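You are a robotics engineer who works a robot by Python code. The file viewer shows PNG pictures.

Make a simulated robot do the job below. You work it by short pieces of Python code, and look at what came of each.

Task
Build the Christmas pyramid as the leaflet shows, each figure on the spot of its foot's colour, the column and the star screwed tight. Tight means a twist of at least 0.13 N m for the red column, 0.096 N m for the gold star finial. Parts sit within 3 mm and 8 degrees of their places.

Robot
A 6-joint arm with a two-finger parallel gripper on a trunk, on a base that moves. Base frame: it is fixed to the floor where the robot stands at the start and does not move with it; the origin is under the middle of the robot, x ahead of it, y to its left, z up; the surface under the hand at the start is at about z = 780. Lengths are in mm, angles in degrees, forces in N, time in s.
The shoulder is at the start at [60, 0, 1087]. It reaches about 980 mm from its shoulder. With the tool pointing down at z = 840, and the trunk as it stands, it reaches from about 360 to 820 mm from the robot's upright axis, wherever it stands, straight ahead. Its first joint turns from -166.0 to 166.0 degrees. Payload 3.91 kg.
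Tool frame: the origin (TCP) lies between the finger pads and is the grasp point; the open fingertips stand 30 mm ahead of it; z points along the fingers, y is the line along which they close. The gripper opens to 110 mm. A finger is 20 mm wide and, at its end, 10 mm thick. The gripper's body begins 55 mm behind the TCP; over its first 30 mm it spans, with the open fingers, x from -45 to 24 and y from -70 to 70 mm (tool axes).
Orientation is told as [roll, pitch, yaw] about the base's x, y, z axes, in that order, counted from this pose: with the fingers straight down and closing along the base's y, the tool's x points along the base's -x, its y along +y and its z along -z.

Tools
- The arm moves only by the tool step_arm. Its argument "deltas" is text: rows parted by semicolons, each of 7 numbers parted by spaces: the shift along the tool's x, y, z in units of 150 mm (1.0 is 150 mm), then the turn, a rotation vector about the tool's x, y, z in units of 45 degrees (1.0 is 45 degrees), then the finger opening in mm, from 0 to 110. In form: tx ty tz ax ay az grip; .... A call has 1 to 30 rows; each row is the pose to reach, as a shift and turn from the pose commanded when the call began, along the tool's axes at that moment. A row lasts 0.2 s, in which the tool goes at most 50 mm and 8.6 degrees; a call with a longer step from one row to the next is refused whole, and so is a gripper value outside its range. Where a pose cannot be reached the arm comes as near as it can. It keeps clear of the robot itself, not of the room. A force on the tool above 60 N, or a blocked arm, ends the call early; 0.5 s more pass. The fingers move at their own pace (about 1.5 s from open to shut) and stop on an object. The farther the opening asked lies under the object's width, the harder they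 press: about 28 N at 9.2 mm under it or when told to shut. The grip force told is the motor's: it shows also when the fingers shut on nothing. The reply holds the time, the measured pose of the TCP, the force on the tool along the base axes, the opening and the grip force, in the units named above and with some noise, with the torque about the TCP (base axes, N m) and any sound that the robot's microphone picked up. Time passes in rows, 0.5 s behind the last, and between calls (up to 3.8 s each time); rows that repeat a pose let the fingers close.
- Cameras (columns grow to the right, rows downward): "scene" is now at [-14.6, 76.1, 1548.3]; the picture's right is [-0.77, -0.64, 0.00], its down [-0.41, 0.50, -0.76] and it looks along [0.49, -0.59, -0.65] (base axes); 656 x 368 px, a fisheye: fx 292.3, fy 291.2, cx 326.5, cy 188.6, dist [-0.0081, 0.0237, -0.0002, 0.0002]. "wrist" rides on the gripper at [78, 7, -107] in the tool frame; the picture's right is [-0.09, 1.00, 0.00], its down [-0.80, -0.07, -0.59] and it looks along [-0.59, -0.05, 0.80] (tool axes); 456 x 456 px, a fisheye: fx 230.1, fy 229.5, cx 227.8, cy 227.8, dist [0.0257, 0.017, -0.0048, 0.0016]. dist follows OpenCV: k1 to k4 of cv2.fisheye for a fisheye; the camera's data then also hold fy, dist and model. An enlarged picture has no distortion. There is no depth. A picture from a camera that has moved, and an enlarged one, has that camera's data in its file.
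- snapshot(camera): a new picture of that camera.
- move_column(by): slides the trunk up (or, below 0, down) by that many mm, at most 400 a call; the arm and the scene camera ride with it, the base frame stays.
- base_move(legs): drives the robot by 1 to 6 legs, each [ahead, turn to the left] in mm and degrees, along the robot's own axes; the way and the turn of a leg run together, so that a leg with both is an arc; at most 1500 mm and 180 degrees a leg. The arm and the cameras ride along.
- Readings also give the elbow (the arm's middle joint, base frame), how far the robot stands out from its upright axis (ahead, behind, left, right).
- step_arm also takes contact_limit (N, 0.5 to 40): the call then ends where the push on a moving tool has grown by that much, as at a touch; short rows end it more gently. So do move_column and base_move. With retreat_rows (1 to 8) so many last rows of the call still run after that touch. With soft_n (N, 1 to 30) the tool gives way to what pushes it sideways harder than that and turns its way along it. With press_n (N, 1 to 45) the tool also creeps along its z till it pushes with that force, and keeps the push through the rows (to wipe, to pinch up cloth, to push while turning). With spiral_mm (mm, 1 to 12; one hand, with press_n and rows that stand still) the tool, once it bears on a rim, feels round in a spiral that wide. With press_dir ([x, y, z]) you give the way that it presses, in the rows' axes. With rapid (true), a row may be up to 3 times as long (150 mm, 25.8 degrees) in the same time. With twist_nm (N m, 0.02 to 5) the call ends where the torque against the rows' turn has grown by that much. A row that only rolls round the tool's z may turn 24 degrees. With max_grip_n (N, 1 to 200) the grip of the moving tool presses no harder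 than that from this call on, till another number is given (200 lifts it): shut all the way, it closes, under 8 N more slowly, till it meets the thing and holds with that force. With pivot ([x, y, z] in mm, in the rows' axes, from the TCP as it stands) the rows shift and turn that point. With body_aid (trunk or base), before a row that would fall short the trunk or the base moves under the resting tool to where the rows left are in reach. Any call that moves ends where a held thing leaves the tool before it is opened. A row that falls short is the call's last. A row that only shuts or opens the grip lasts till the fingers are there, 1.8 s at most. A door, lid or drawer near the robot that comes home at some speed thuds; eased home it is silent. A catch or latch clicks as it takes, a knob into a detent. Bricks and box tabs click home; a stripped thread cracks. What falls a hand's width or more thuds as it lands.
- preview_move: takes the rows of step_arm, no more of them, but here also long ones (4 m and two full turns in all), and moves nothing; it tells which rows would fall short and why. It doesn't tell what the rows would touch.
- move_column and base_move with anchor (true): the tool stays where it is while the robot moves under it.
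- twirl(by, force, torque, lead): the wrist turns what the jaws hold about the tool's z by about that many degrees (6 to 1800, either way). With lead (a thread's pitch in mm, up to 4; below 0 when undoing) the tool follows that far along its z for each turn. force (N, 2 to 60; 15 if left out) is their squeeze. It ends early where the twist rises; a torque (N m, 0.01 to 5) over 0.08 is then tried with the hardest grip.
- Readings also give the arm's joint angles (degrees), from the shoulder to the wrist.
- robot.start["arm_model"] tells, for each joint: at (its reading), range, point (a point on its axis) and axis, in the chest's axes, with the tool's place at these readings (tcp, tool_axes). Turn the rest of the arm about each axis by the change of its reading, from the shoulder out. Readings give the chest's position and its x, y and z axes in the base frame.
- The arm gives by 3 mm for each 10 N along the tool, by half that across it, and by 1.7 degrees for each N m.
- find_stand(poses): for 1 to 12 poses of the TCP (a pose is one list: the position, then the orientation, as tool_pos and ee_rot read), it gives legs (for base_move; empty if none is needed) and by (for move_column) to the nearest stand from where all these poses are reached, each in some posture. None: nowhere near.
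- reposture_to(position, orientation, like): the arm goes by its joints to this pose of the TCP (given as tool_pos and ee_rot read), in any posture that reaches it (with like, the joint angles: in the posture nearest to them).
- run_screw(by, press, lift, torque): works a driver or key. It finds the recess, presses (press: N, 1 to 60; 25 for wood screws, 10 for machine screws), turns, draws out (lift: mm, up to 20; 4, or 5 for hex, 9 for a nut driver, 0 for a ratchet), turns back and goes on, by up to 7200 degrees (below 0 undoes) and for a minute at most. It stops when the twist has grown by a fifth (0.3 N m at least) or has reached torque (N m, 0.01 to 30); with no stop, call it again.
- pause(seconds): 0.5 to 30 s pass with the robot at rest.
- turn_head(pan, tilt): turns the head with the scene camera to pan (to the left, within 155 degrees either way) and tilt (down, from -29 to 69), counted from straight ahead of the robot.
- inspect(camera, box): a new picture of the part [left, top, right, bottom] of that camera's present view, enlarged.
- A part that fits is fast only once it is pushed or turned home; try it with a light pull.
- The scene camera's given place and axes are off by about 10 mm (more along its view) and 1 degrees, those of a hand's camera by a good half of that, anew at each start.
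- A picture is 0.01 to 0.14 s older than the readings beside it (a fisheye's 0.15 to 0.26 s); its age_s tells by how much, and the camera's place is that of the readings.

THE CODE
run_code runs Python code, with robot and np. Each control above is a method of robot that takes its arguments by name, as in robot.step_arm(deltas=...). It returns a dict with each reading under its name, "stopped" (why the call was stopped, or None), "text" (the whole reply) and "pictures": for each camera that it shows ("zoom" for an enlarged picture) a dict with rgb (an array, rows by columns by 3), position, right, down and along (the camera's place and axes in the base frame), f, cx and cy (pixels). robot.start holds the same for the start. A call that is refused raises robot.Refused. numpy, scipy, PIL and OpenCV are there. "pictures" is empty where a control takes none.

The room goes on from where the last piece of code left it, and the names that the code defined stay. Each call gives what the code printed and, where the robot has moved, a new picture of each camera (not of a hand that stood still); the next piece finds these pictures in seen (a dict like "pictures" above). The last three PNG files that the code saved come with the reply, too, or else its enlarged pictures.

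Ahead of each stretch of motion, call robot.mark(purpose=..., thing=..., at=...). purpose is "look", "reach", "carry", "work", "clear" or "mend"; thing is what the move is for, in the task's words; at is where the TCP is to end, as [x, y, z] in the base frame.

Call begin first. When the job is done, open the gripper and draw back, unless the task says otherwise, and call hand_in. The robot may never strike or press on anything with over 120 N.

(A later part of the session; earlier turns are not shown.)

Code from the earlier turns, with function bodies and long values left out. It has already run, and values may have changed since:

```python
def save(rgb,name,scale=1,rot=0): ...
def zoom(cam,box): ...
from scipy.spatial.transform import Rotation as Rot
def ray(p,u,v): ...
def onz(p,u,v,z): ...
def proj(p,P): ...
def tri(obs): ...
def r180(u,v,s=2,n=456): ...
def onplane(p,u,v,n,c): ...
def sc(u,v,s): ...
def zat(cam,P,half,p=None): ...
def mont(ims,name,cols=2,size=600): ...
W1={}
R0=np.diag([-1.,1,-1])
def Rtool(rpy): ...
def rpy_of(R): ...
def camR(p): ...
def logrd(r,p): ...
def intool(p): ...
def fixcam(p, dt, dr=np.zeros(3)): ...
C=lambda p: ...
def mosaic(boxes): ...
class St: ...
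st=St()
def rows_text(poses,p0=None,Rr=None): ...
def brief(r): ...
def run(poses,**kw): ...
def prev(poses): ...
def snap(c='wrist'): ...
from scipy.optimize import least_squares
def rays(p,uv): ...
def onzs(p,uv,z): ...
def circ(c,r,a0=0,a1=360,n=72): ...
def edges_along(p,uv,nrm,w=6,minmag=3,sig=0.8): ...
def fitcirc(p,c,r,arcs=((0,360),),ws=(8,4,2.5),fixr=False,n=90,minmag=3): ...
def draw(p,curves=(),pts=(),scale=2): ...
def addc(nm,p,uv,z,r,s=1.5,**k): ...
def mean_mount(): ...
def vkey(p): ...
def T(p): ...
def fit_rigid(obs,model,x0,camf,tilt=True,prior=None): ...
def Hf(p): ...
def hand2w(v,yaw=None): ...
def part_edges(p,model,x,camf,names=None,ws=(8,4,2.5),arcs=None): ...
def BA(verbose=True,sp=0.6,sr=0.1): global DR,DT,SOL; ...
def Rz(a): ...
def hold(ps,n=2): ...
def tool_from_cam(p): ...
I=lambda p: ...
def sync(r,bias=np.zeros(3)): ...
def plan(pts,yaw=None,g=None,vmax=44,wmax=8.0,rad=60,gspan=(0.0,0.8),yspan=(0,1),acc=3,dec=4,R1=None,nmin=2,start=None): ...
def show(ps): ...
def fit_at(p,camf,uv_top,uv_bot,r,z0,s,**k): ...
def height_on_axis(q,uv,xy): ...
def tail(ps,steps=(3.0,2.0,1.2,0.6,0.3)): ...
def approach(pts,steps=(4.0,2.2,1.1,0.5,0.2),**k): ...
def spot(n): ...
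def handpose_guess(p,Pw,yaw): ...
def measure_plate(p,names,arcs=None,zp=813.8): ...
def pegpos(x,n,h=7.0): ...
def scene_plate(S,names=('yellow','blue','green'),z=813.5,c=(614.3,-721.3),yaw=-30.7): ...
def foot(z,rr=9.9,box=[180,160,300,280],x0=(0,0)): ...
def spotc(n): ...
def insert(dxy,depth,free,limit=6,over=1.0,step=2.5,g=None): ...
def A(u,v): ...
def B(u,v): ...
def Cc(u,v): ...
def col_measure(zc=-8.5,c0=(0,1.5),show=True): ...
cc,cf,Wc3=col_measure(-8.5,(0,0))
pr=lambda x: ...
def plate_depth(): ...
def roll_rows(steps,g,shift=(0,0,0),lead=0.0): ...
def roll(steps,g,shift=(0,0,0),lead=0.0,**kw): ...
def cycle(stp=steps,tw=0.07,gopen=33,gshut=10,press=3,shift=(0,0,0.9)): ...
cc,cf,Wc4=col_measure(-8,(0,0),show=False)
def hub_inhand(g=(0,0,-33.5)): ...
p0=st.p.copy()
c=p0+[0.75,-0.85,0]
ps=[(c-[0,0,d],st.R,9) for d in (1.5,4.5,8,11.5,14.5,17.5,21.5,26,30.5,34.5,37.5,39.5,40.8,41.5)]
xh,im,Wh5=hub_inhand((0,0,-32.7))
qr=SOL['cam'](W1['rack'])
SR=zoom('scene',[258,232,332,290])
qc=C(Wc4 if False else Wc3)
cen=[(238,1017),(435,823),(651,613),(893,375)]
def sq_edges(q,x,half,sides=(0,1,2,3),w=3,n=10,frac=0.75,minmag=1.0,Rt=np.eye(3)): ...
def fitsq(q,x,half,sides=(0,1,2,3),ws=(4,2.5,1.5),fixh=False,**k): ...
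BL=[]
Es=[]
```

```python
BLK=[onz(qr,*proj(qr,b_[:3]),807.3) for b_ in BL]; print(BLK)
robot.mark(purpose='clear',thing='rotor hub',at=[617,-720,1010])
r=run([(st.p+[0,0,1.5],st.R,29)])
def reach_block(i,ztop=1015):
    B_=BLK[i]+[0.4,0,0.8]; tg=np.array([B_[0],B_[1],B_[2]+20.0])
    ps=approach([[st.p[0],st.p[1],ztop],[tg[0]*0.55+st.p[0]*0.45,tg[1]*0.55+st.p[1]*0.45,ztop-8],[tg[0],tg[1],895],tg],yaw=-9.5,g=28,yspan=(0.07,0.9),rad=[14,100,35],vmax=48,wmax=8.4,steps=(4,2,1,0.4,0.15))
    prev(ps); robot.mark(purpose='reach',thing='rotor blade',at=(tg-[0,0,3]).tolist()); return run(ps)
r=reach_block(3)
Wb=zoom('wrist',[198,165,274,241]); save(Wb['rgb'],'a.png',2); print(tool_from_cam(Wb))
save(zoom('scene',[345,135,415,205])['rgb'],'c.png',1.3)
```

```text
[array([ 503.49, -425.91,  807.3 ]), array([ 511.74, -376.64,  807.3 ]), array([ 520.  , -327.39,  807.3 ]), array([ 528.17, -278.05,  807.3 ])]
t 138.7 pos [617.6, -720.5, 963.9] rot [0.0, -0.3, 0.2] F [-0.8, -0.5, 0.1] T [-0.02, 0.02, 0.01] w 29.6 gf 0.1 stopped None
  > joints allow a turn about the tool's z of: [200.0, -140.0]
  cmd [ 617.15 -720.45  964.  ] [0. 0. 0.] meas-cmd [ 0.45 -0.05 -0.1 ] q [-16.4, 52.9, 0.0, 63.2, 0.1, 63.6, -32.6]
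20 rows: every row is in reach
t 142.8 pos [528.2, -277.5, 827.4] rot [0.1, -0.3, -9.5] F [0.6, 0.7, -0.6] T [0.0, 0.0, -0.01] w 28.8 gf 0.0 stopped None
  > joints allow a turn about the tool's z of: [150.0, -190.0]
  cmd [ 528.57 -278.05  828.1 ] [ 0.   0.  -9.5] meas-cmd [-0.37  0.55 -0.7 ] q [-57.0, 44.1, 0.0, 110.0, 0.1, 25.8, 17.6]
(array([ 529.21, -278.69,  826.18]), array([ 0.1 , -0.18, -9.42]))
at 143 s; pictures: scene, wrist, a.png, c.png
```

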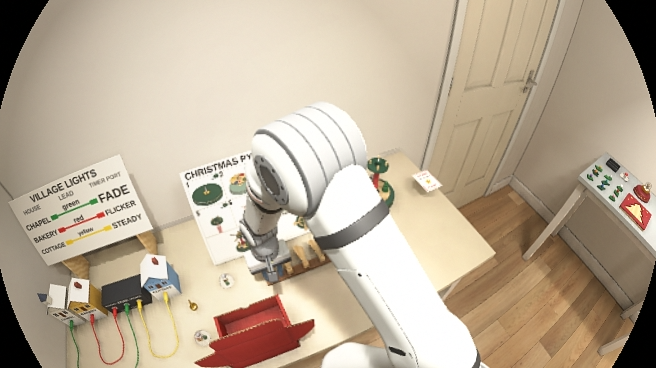

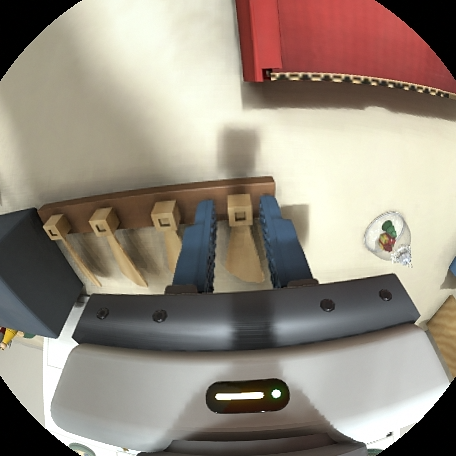

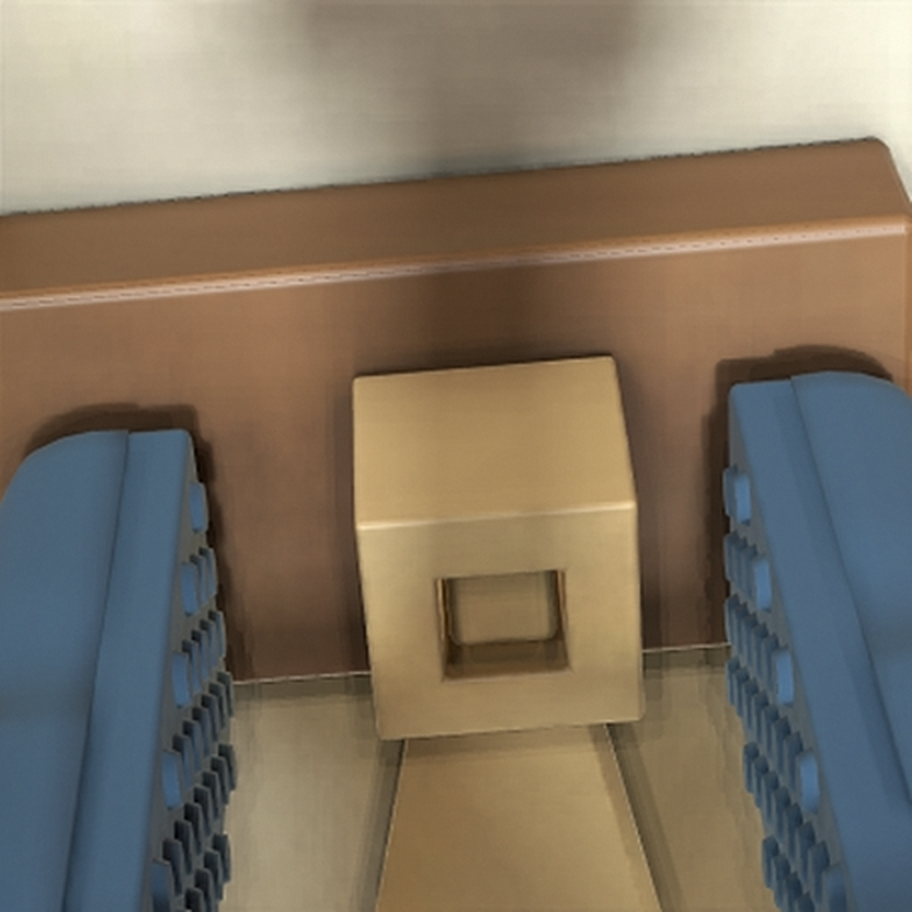

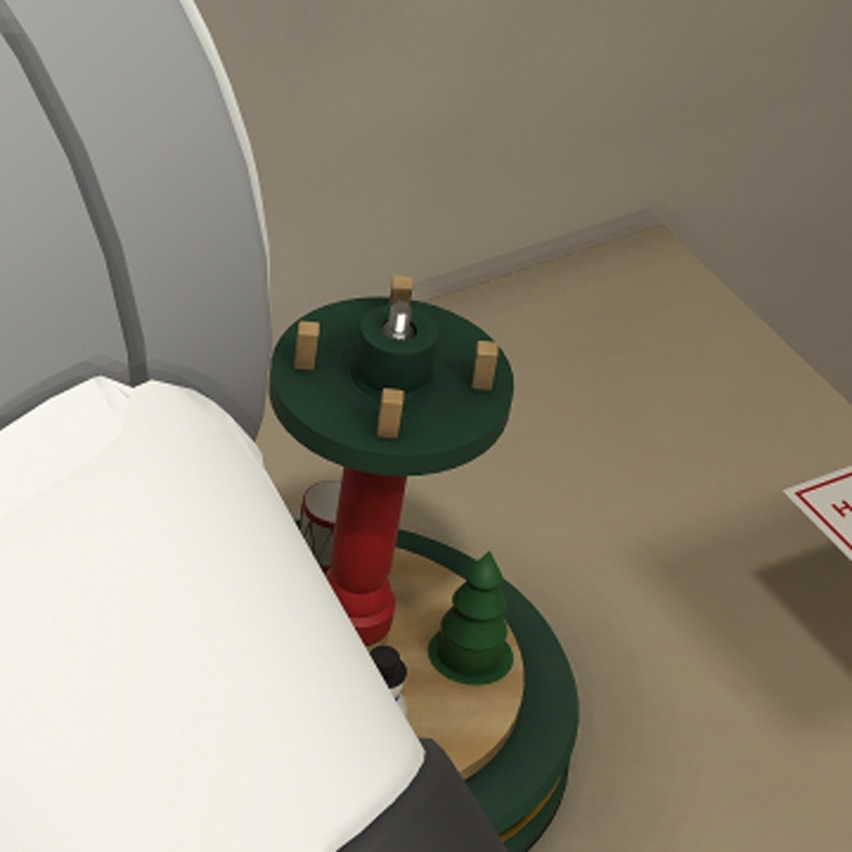

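```python
q=Hf(Wb); z0=-20.0
cs=np.array([onz(q,*sc(*uv,2),z0) for uv in [(356,526),(636,503),(641,719),(379,740)]]); print(cs)
f=fitsq(q,[*cs.mean(0),0],7.4,ws=(4,2,1.5)); print(f['x'],f['half'],f['rms'])
fh=fitsq(q,f['x'],3.4,ws=(2.5,1.5)); print('hole',fh['x'],fh['half'],fh['rms'])
Wn=zoom('wrist',[35,170,195,270]); qn=Hf(Wn); Es=[]
for k in (1,2,3):
    g=f['x']-[0,50*k,0,0]; fn=fitsq(qn,g,f['half'],ws=(3,2,1.5)); print(fn['x'],fn['half'],fn['rms'],np.linalg.norm(fn['x'][:2]-f['x'][:2])/k); Es.append(fn['E'])
for zb_ in (-35,-36,-37): print(zb_,onz(q,*sc(355,379,2),zb_),onz(q,*sc(613,356,2),zb_))
mont([draw(q,pts=[f['E'],fh['E']]),draw(qn,pts=Es)],'a.png',2,684)
```

```text
[[ -8.33  -5.83 -20.  ]
 [ -8.39   8.91 -20.  ]
 [  5.5    8.78 -20.  ]
 [  5.6   -5.82 -20.  ]]
[ -1.1    1.5  -20.    -0.03] 7.380387526648844 0.04987689755364353
hole [ -1.39   1.63 -20.    -0.87] 3.322177411653892 0.039780985127254406
[ -1.26 -48.2  -20.     0.85] 7.310821735833379 0.16551797854839356 49.709017069905215
[ -1.3  -97.91 -20.     2.76] 7.305346497896999 0.16188580487802173 49.70967568766169
[  -1.33 -147.6   -20.      0.98] 7.138007837011966 0.18095248989033139 49.70247251831972
-35 [ -9.08  -5.81 -35.  ] [ -9.2    8.92 -35.  ]
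-36 [ -8.56  -5.86 -36.  ] [ -8.68   8.98 -36.  ]
-37 [ -8.03  -5.91 -37.  ] [ -8.15   9.04 -37.  ]
at 143 s; pictures: a.png
```

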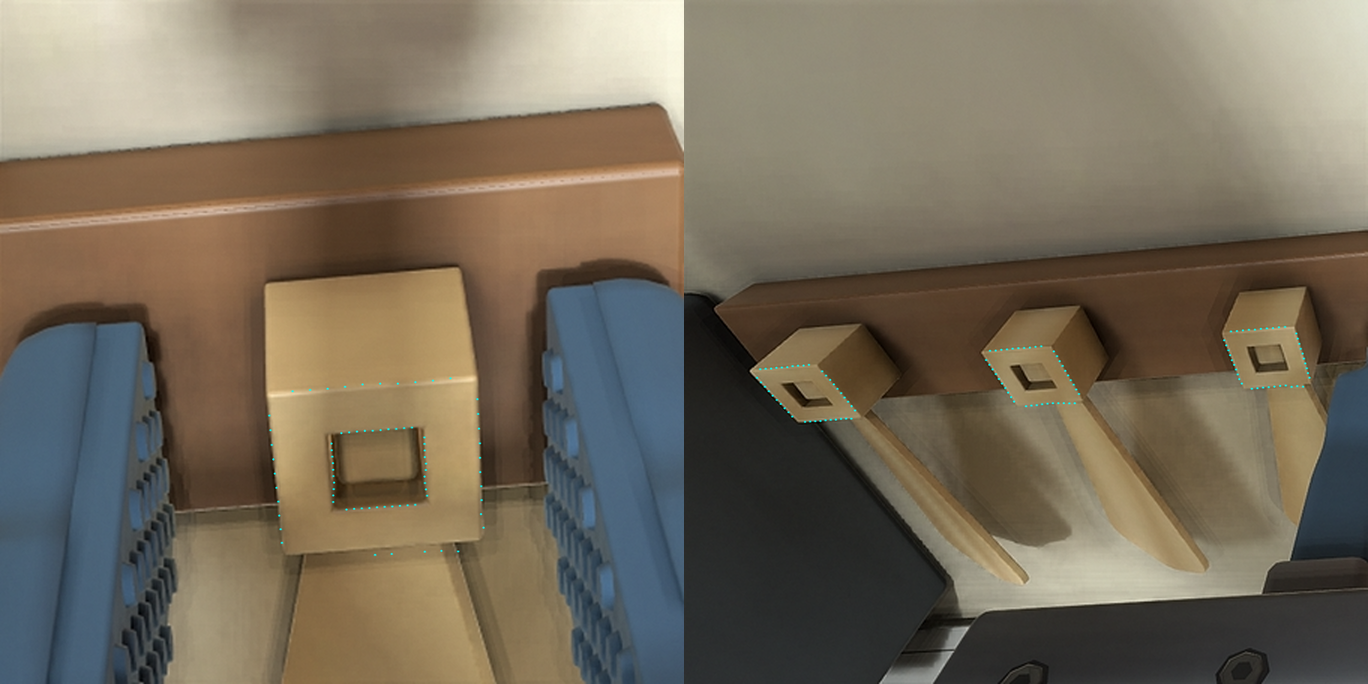

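```python
Wn2=zoom('wrist',[66,184,142,260]); save(Wn2['rgb'],'a.png',3)
```

```text
at 143 s; pictures: a.png
```

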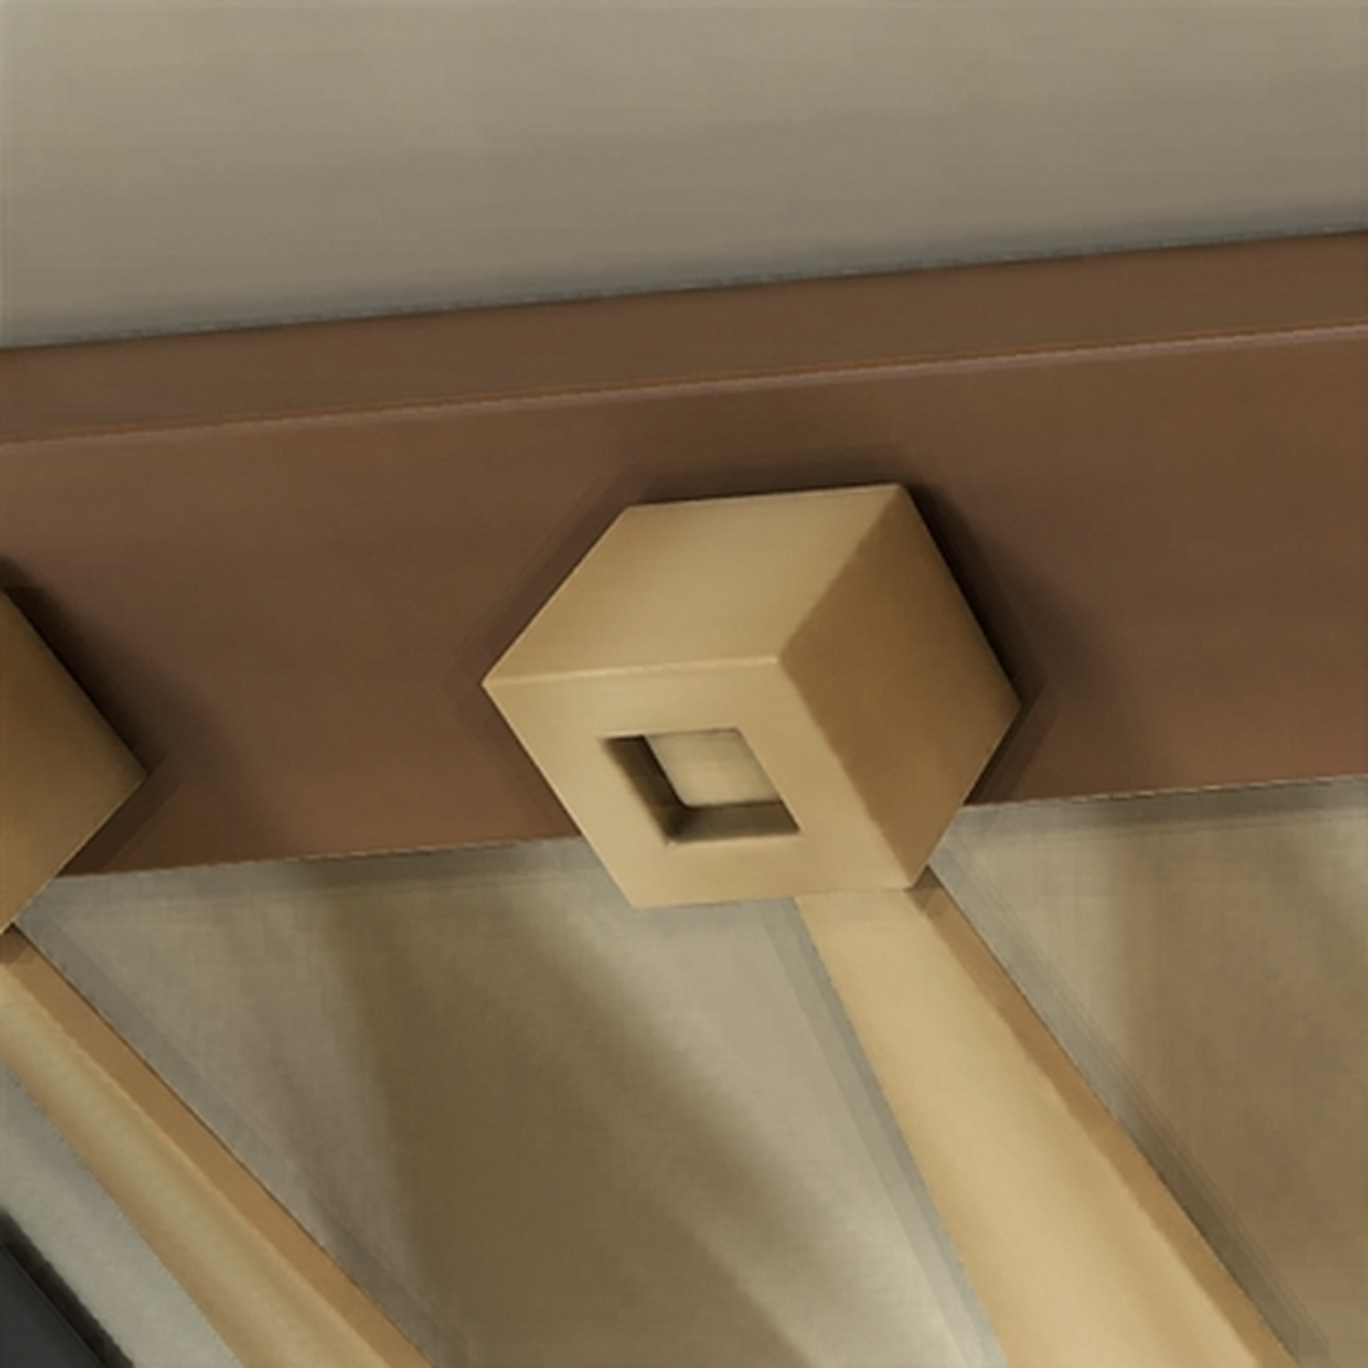

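```python
def Rblk(yaw,pitch,roll=0): return Rot.from_euler('xyz',[roll,pitch,yaw],degrees=True).as_matrix()
obsA=[((-1,-1,0),(482,684)),((-1,1,0),(779,659)),((1,1,0),(910,888)),((1,-1,0),(633,909)),((-1,-1,1),(628,507)),((-1,1,1),(903,483)),((1,1,1),(1022,705))]
obsB=[((-1,-1,0),(355.5,526)),((-1,1,0),(636,503)),((1,1,0),(642,720)),((1,-1,0),(378,741)),((-1,-1,1),(353,378)),((-1,1,1),(614,355))]
def res(v):
    hx,hy,H,z=v[:4]; out=[]
    for (ob_,W,s_,p_) in ((obsA,Wn2,3,v[4:8]),(obsB,Wb,2,v[8:12])):
        R=Rblk(p_[2],p_[3])
        for (a,b,c_),uv in ob_: out.append(proj(Hf(W),np.array([p_[0],p_[1],z])+R@[a*hx,b*hy,-c_*H])-sc(*uv,s_))
    out.append([(v[9]-v[5]-100)*20]); return np.concatenate(out)
s=least_squares(res,[7.4,7.4,16,-20.7,-1,-98,0,0,-1,1.5,0,0]); print(s.x,np.sqrt(np.mean(s.fun**2)))
```

```text
[  7.36   7.41  14.84 -20.74  -0.58 -98.48   0.1    4.04  -0.86   1.52   0.05   3.75] 0.306195177093473
at 143 s; pictures: none, as the robot has not moved
```

```python
BH=14.85; BW=7.4
def block_fit(x0,W=None,ws=(5,2.5,1.5),verbose=True):
    """x=[x,y,z,yaw,pitch] of the top's centre in the hand frame; edges: sides, far edge, near bottom edge, hole"""
    W=W or zoom('wrist',[198,165,274,241]); q=Hf(W); x=np.array(x0,float)
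    segs=[((-BW,-BW,0),(BW,-BW,0)),((-BW,BW,0),(BW,BW,0)),((BW,-BW,0),(BW,BW,0)),((-BW,-BW,-BH),(-BW,BW,-BH)),((-BW,-BW,-BH),(-BW,-BW,0)),((-BW,BW,-BH),(-BW,BW,0)),
          ((-3.4,-3.4,0),(-3.4,3.4,0)),((3.4,-3.4,0),(3.4,3.4,0)),((-3.4,-3.4,0),(3.4,-3.4,0)),((-3.4,3.4,0),(3.4,3.4,0))]
    P=lambda x,pts: proj(q,x[:3]+np.array(pts)@Rblk(x[3],x[4]).T)
    for w in ws:
        ed=[]
        for a,b in segs:
            t=np.linspace(0.12,0.88,10)[:,None]; uv=P(x,np.array(a)*(1-t)+np.array(b)*t); d=uv[-1]-uv[0]; d/=np.linalg.norm(d)
            E=edges_along(q,uv,np.tile([d[1],-d[0]],(10,1)),w,1.0)
            if len(E): ed.append((a,b,E))
        def res(x_):
            out=[]
            for a,b,E in ed:
                u=P(x_,[a,b]); d=u[1]-u[0]; d/=np.linalg.norm(d); out.append((E-u[0])@[d[1],-d[0]])
            out.append([(x_[2]-x0[2])/1.0,(x_[4]-x0[4])/1.5]); return np.concatenate(out)
        s=least_squares(res,x,loss='cauchy',f_scale=0.5); x=s.x
    bot=x[:3]+Rblk(x[3],x[4])@[0,0,-BH]
    if verbose: print('block top',x,'bottom',bot,'rms',round(float(np.sqrt(np.mean(s.fun**2))),2))
    corners=[x[:3]+np.array(c_)@Rblk(x[3],x[4]).T for c_ in [[(a*BW,b*BW,-c*BH) for a in (-1,1) for b in (-1,1) for c in (0,1)]]]
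    return x,bot,draw(q,pts=[e[2] for e in ed],curves=corners)
xb,bot,im=block_fit([-0.86,1.52,-20.74,0,3.9],Wb)
def grip_block(xb,pitch=3.9):
    Rh=st.R@R0; Rb=Rblk(xb[3],pitch); tg=st.p+Rh@(np.array(xb[:3])+Rb@[0,0,18.2]); R1=Rh@Rb@R0
    mid=Rot.from_rotvec(Rot.from_matrix(R1@st.R.T).as_rotvec()*0.6).as_matrix()@st.R
    return run([(st.p*0.4+tg*0.6,mid,25),(tg,R1,22),(tg,R1,21),(tg,R1,4),(tg,R1,4)])
r=grip_block([-0.86,1.52,-20.74,0.05])
xb,bot,im2=block_fit([0,0,-18,0,0]); mont([im,im2],'a.png',2,684)
```

```text
block top [ -1.2    1.52 -20.34   0.14   2.85] bottom [ -1.94   1.52 -35.17] rms 0.43
t 145.5 pos [530.0, -274.8, 825.2] rot [0.0, 3.8, -9.5] F [0.5, 0.4, 2.5] T [0.01, -0.01, -0.02] w 14.4 gf 26.9 stopped None
  > mean force: [0.17, -0.09, 0.02]
  > joints allow a turn about the tool's z of: [150.0, -180.0]
  cmd [ 529.19 -276.61  825.52] [ 0.    3.9  -9.45] meas-cmd [ 0.81  1.81 -0.32] q [-56.7, 45.5, 0.0, 107.1, 2.2, 31.0, 15.6]
block top [  0.35  -0.03 -18.06   0.2   -1.53] bottom [  0.75  -0.03 -32.91] rms 0.59
at 146 s; pictures: scene, wrist, a.png
```

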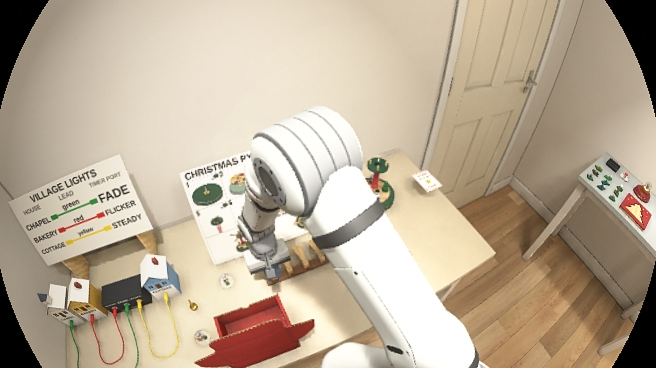

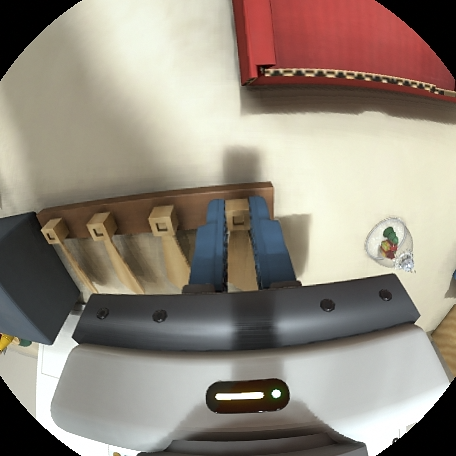

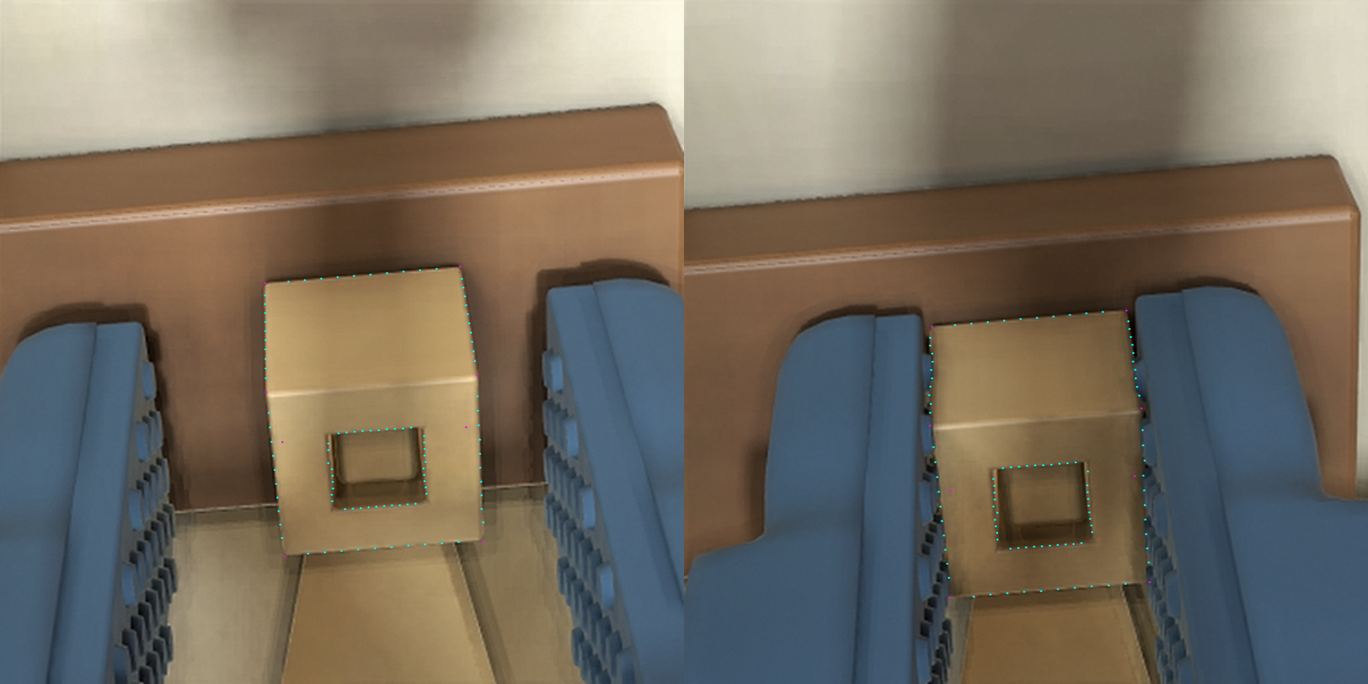

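```python
HC=np.array([617.0,-720.3,932.0]); PEGR=25.5
def carry_blade(ang,inh,ztop=1008):
    tg=HC+Rz(ang)@np.array([PEGR-inh[0],-inh[1],17.5-inh[2]])
    p0=st.p.copy(); pre=[(p0+[0,0,d],st.R,st.g) for d in (3,9,18)]
    s0=pre[-1]
    mid=np.array([p0[0]*0.45+tg[0]*0.55-12,p0[1]*0.45+tg[1]*0.55,ztop-4])
    ps=pre+approach([[p0[0],p0[1],905],mid,[tg[0],tg[1],ztop],tg],yaw=ang,yspan=(0.03,0.985),rad=[45,80,12],vmax=46,wmax=8.5,start=s0,acc=1.6,dec=2.2,steps=(3.5,2,1,0.4,0.15))
    prev(ps); robot.mark(purpose='carry',thing='rotor blade',at=(tg-[0,0,17.5]).tolist()); return ps
ps=carry_blade(135,(0.75,0,-33.2)); show(ps)
```

```text
28 rows: every row is in reach
    [ 529.19 -276.61  828.52] -9.4 4
    [ 529.19 -276.61  834.52] -9.4 4
    [ 529.19 -276.61  843.52] -9.4 4
    [ 529.19 -276.61  855.82] -9.4 4.0
    [ 529.58 -280.05  883.6 ] -2.1 4.0
    [ 531.23 -294.54  907.31] 6.1 4.0
    [ 533.89 -317.9   922.44] 14.4 4.0
    [ 536.82 -343.68  933.33] 22.7 4.0
    [ 539.75 -369.45  944.21] 30.9 4.0
    [ 542.68 -395.22  955.1 ] 39.2 4.0
    [ 545.62 -420.99  965.98] 47.4 4.0
    [ 548.59 -446.81  976.75] 55.7 4.0
    [ 552.06 -473.08  986.16] 63.9 4.0
    [ 556.14 -499.84  993.8 ] 72.2 4.0
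    [ 560.85 -526.96  999.54] 80.4 4.0
    [ 566.13 -554.31 1003.41] 88.6 4.0
    [ 571.98 -581.75 1005.4 ] 96.9 4.0
    [ 578.2  -609.17 1006.05] 105.1 4.0
    [ 584.44 -636.6  1006.62] 113.4 4.0
    [ 590.67 -664.02 1007.19] 121.6 4.0
    [ 596.91 -691.44 1007.75] 129.9 4.0
    [ 599.5  -702.8   995.41] 135.0 4.0
    [ 599.5  -702.8   989.75] 135.0 4.0
    [ 599.5  -702.8   986.25] 135.0 4.0
    [ 599.5  -702.8   984.25] 135.0 4.0
    [ 599.5  -702.8   983.25] 135.0 4.0
    [ 599.5  -702.8   982.85] 135.0 4.0
    [ 599.5 -702.8  982.7] 135.0 4.0
at 146 s; pictures: scene, wrist
```

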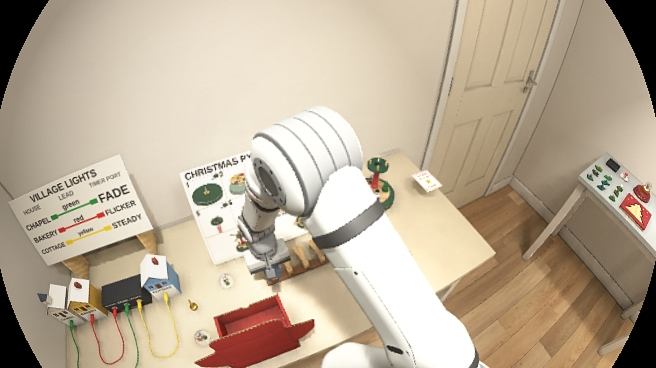

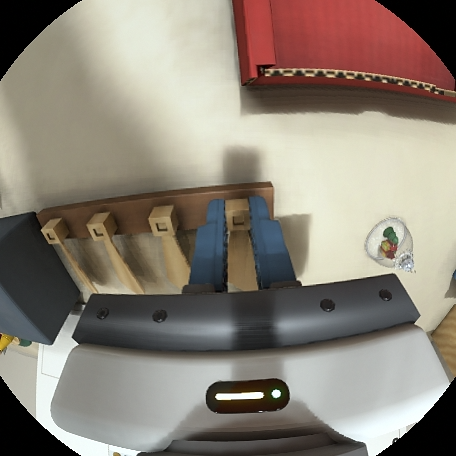

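```python
r=run(ps)
Wq=zoom('wrist',[170,105,300,235]); save(Wq['rgb'],'a.png',3); print(tool_from_cam(Wq))
save(zoom('scene',[345,135,415,205])['rgb'],'c.png',1.3)
```

```text
t 151.2 pos [600.1, -703.4, 981.8] rot [-0.1, 0.4, 135.0] F [0.3, 0.3, 0.0] T [0.0, -0.02, 0.01] w 14.4 gf 27.0 stopped None
  > joints allow a turn about the tool's z of: [340.0, 0.0]
  cmd [ 599.5 -702.8  982.7] [  0.   0. 135.] meas-cmd [ 0.6 -0.6 -0.9] q [-16.8, 48.0, 0.0, 70.0, -0.1, 61.6, -166.8]
(array([ 599.94, -703.85,  981.7 ]), array([ -0.05,   0.33, 135.02]))
at 151 s; pictures: scene, wrist, a.png, c.png
```

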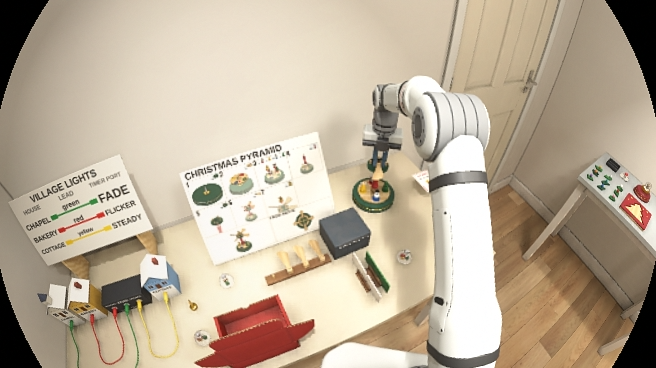

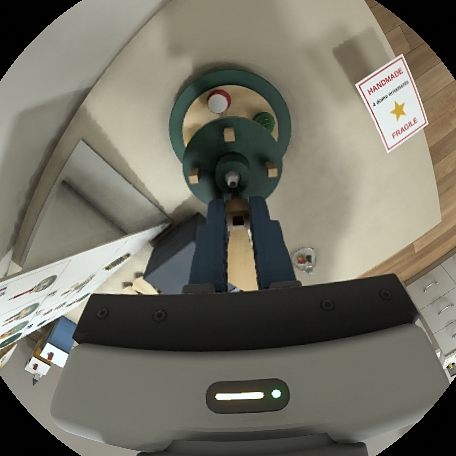

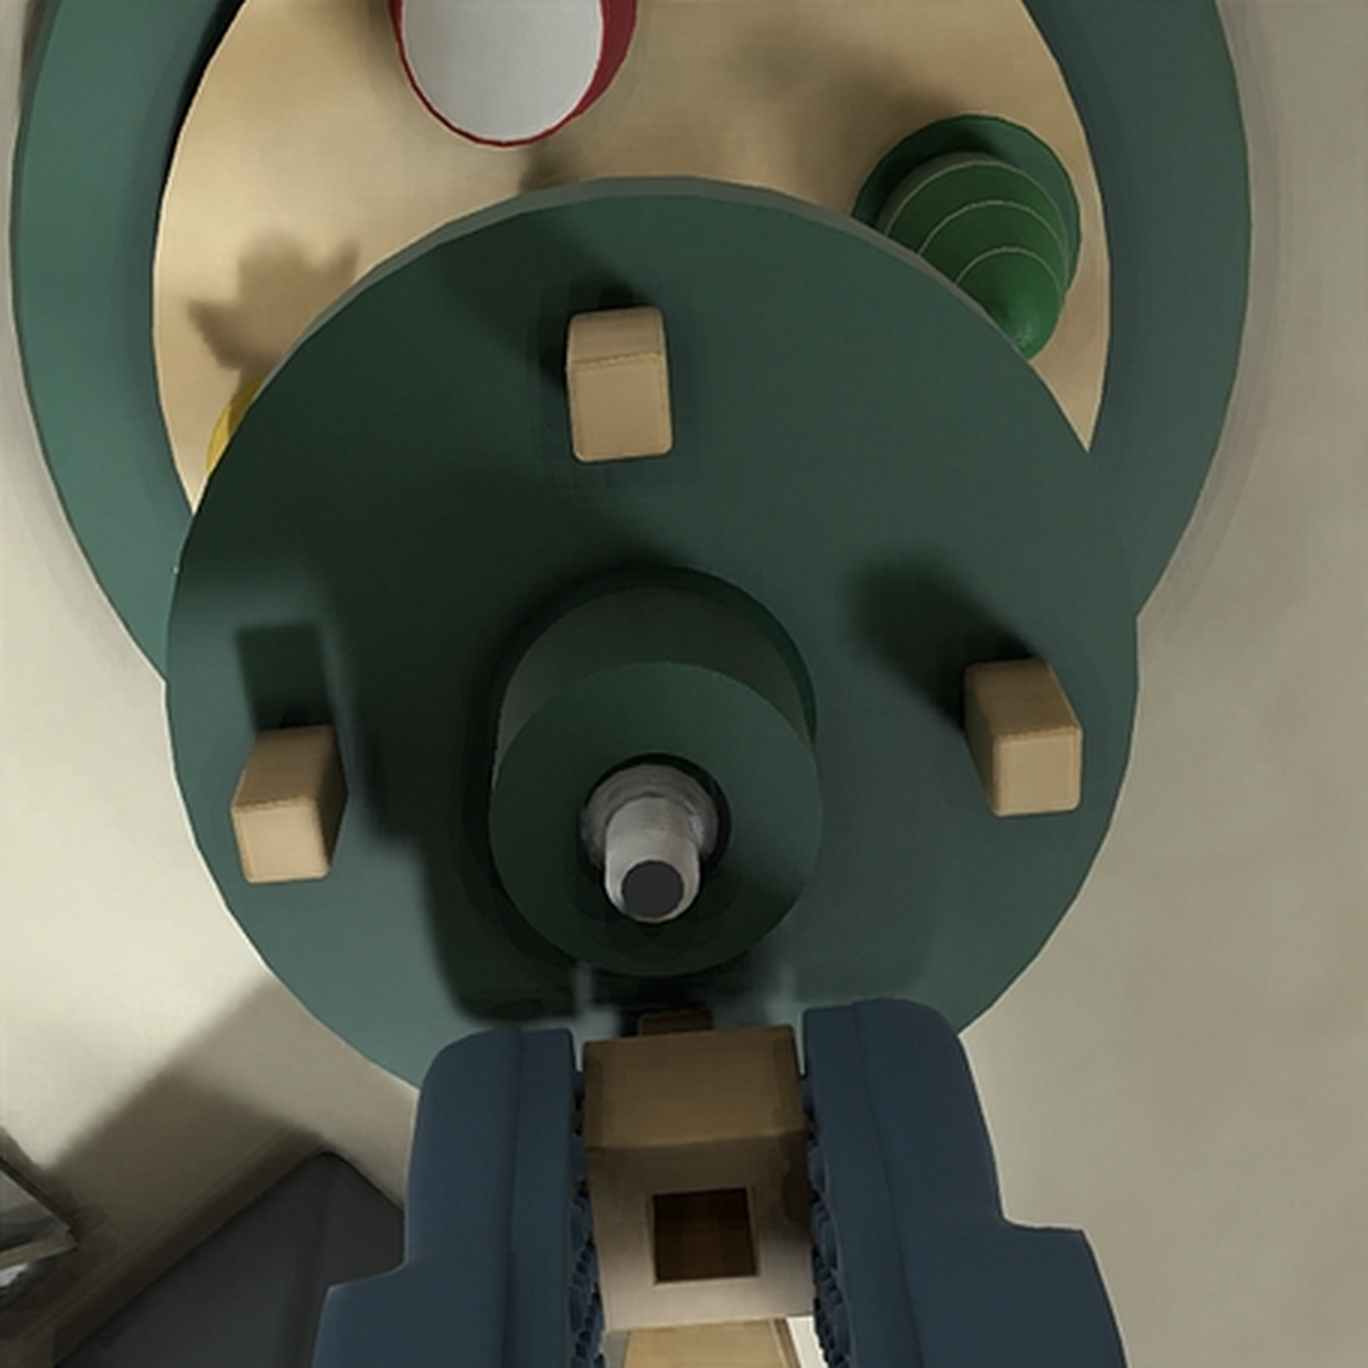

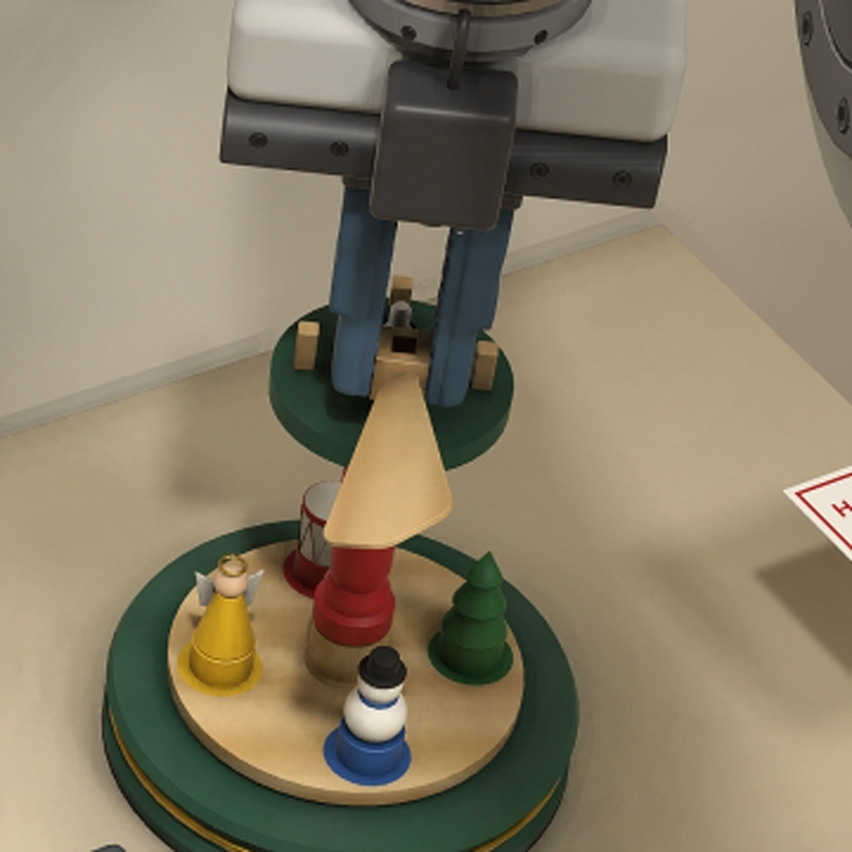

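```python
from scipy.spatial import ConvexHull
HP=dict(r=25.5,h=14.0,w=3.0,bz=17.5)
def hub_fit(W,x0,pegs=(1,2,3),rim=((20,110),(250,340)),free=False,ws=(10,4,2,1.5),boss=((0,360),),target_foot=True,tiltsd=0.5):
    """x=[x,y,z,yaw,rx,ry]; peg k lies at yaw+90k"""
    q=Hf(W); x=np.array(list(x0)+[0,0][:6-len(x0)]+[HP['r'],HP['h'],HP['w'],HP['bz']],float)
    def pose(x): return Rot.from_rotvec([x[4],x[5],0],degrees=True).as_matrix()@Rz(x[3])
    def pegc(x,k): return x[:3]+np.array([(x[6]+a*x[8],b*x[8],c*x[7]) for a in (-1,1) for b in (-1,1) for c in (0,1)])@(pose(x)@Rz(90*k)).T
    def arcpts(x,r,z,t): return x[:3]+np.c_[r*np.cos(t),r*np.sin(t),0*t+z]@Rot.from_rotvec([x[4],x[5],0],degrees=True).as_matrix().T
    for w in ws:
        ed=[];ci=[]
        for k in pegs:
            uv=proj(q,pegc(x,k)); hv=ConvexHull(uv).vertices
            for i,j in zip(hv,np.roll(hv,-1)):
                L=np.linalg.norm(uv[j]-uv[i])
                if L<8: continue
                t=np.linspace(0.22,0.78,5)[:,None]; d=(uv[j]-uv[i])/L
                E=edges_along(q,uv[i]*(1-t)+uv[j]*t,np.tile([d[1],-d[0]],(5,1)),w,2.0)
                if len(E): ed.append((k,i,j,E))
        if target_foot and w<=2:
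            uv=proj(q,pegc(x,0)); i,j=0,2; d=uv[j]-uv[i]; d/=np.linalg.norm(d); t=np.linspace(0.2,0.8,5)[:,None]
        for nm,arcs in (('rim',rim),('boss',boss)):
            r_,z_=(34.97,0) if nm=='rim' else (10.97,x[9])
            for a0,a1 in arcs:
                t=np.radians(np.linspace(a0,a1,max(5,int((a1-a0)/6)))); uv=proj(q,arcpts(x,r_,z_,t)); d=proj(q,arcpts(x,r_,z_,t+.002))-uv; d/=np.linalg.norm(d,axis=1)[:,None]
                E=edges_along(q,uv,np.c_[d[:,1],-d[:,0]],min(w,5) if nm=='boss' else w,0.8)
                if len(E): ci.append((nm,E))
        def res(x):
            out=[]
            for k,i,j,E in ed:
                uv=proj(q,pegc(x,k)); d=uv[j]-uv[i]; d/=np.linalg.norm(d); out.append((E-uv[i])@[d[1],-d[0]])
            Rt=Rot.from_rotvec([x[4],x[5],0],degrees=True).as_matrix()
            for nm,E in ci:
                r_,z_=(34.97,0) if nm=='rim' else (10.97,x[9]); o,d=rays(q,E); o=Rt.T@(o-x[:3]); d=d@Rt; X=o+d*((z_-o[2])/d[:,2])[:,None]
                out.append((np.hypot(X[:,0],X[:,1])-r_)*W['f']/160)
            out.append(x[4:6]/tiltsd*0.5); out.append((x[6:]-[HP['r'],HP['h'],HP['w'],HP['bz']])*(0.3 if free else 100))
            return np.concatenate(out)
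        s=least_squares(res,x,loss='cauchy',f_scale=0.6); x=s.x
    peg=x[:3]+pose(x)@[x[6],0,x[7]]
    print('hub',x[:6],'dims',x[6:],'med',round(float(np.median(np.abs(s.fun))),2),'peg top',peg)
    return x,peg,draw(q,pts=[e[3] for e in ed]+[c_[1] for c_ in ci],curves=[pegc(x,0)])
xh,peg,im=hub_fit(Wq,[-25,0,-50.5,0],free=True)
xb,bot,im2=block_fit([0.4,0,-18.1,0,-1]); mont([im,im2],'a.png',2,684)
```

```text
hub [-22.66  -1.13 -49.09   0.25  -0.03  -0.2 ] dims [25.59 13.39  2.89  8.09] med 0.2 peg top [  2.89  -1.01 -35.61]
block top [  0.59  -0.02 -18.34   0.31  -1.14] bottom [  0.89  -0.02 -33.19] rms 0.65
at 151 s; pictures: a.png
```

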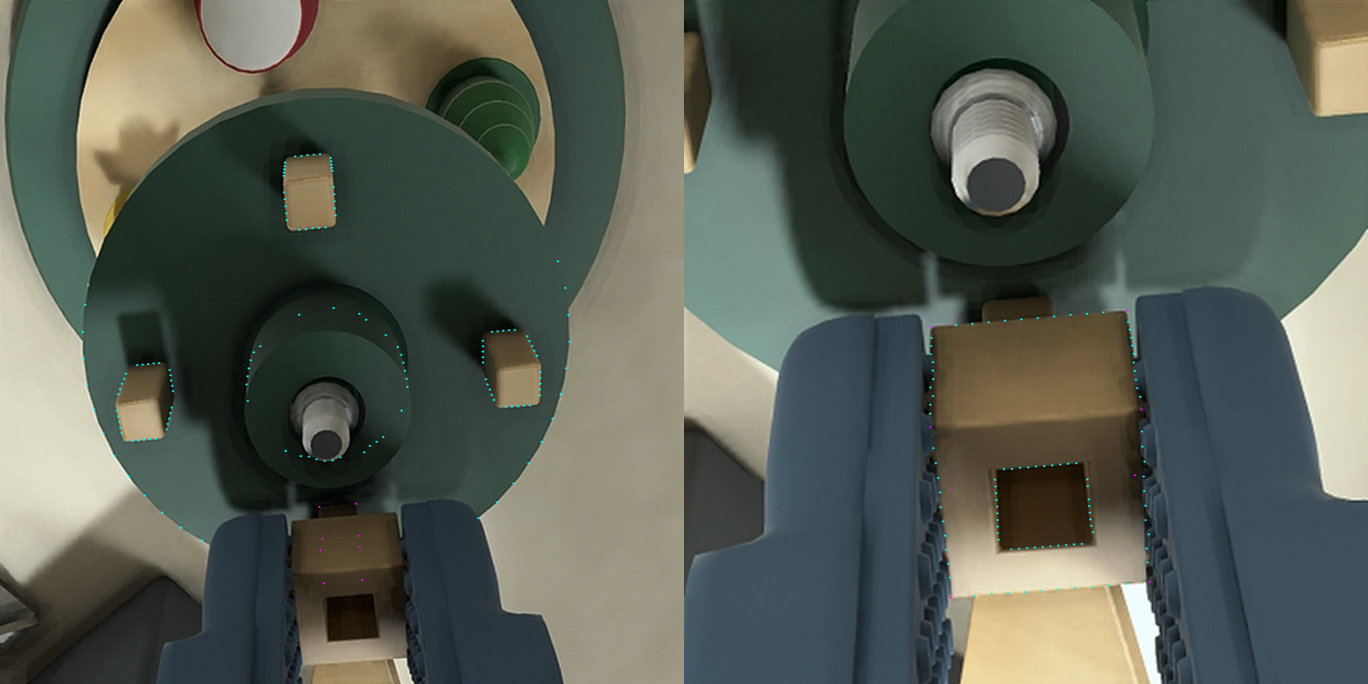

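```python
xh,peg,im=hub_fit(Wq,xh[:4],free=True,ws=(3,2,1.5))
q=Hf(zoom('wrist',[198,165,274,241]))
print('peg foot corners',onz(q,*sc(982-684,303,1.5),xh[2]),onz(q,*sc(1051-684,296,1.5),xh[2]))
save(im,'a.png')
```

```text
hub [-22.69  -1.13 -49.09   0.26   0.02  -0.51] dims [25.55 13.67  2.88 16.98] med 0.14 peg top [  2.74  -1.02 -35.19]
peg foot corners [  0.36  -3.96 -49.09] [  0.23   1.89 -49.09]
at 151 s; pictures: a.png
```

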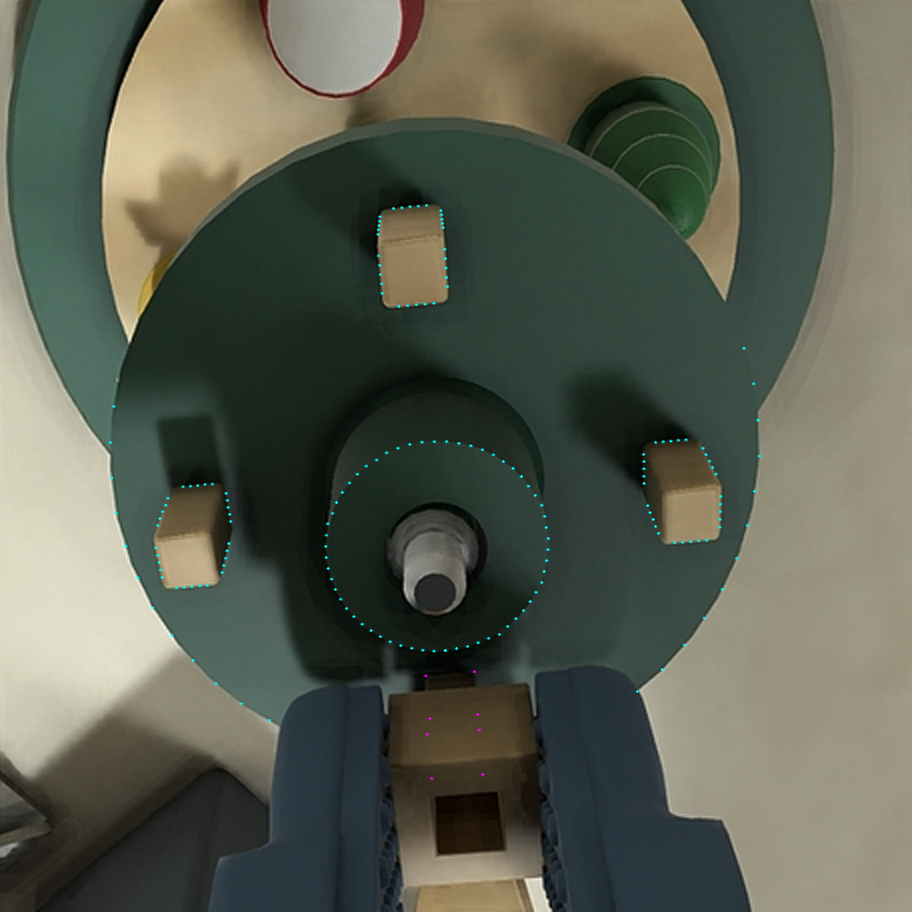

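```python
HP.update(r=25.55,h=13.7,w=2.9,bz=17.0)
def insert_blade(dxy,depth,gap,dyaw=0.0,over=0.8,limit=6):
    p0=st.p.copy(); c=p0+(st.R@R0)@np.array([dxy[0],dxy[1],0]); R1=Rz(dyaw)@st.R; end=depth+over
    ds=[gap*0.15,gap*0.55,gap+0.3]; n=int(np.ceil((end-1.8-ds[-1])/3.0)); ds+=list(np.linspace(ds[-1],end-1.8,n+1)[1:])+[end-0.5,end]
    ps=[((p0*0.15+c*0.85 if i==0 else c)-[0,0,d],R1,st.g) for i,d in enumerate(ds)]
    b0=st.last['tool_pos'][2]-p0[2]; r=run(ps,contact_limit=limit)
    if r['stopped']: st.p=np.array([c[0],c[1],r['tool_pos'][2]-b0]); print('  went down about',round(p0[2]-st.p[2],1),'of',depth)
    return r
r=insert_blade((2.1,-1.0),15.5,2.0,0.1)
Wq=zoom('wrist',[170,105,300,235]); xh,peg,im=hub_fit(Wq,[-24.8,0,-33.3,0],ws=(6,3,1.5),tiltsd=3)
xb,bot,im2=block_fit([0.6,0,-18.3,0,-1]); mont([im,im2,zoom('scene',[345,135,415,205])],'a.png',2,684)
```

```text
t 153.5 pos [599.0, -699.7, 964.6] rot [-0.1, 0.4, 135.0] F [0.7, -0.4, 1.0] T [-0.01, -0.03, -0.03] w 14.4 gf 26.8 stopped None
  > joints allow a turn about the tool's z of: [340.0, 0.0]
  cmd [ 598.72 -700.61  966.4 ] [  0.    0.  135.1] meas-cmd [ 0.28  0.91 -1.8 ] q [-17.0, 48.6, 0.0, 71.4, -0.1, 59.5, -166.6]
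hub [-25.21   0.47 -33.77  -0.81   0.02  -0.48] dims [25.55 13.7   2.87 17.  ] med 0.2 peg top [  0.23   0.11 -19.86]
block top [  2.26  -0.04 -20.8   -0.16  -3.44] bottom [  3.15  -0.04 -35.62] rms 0.7
at 154 s; pictures: scene, wrist, a.png
```

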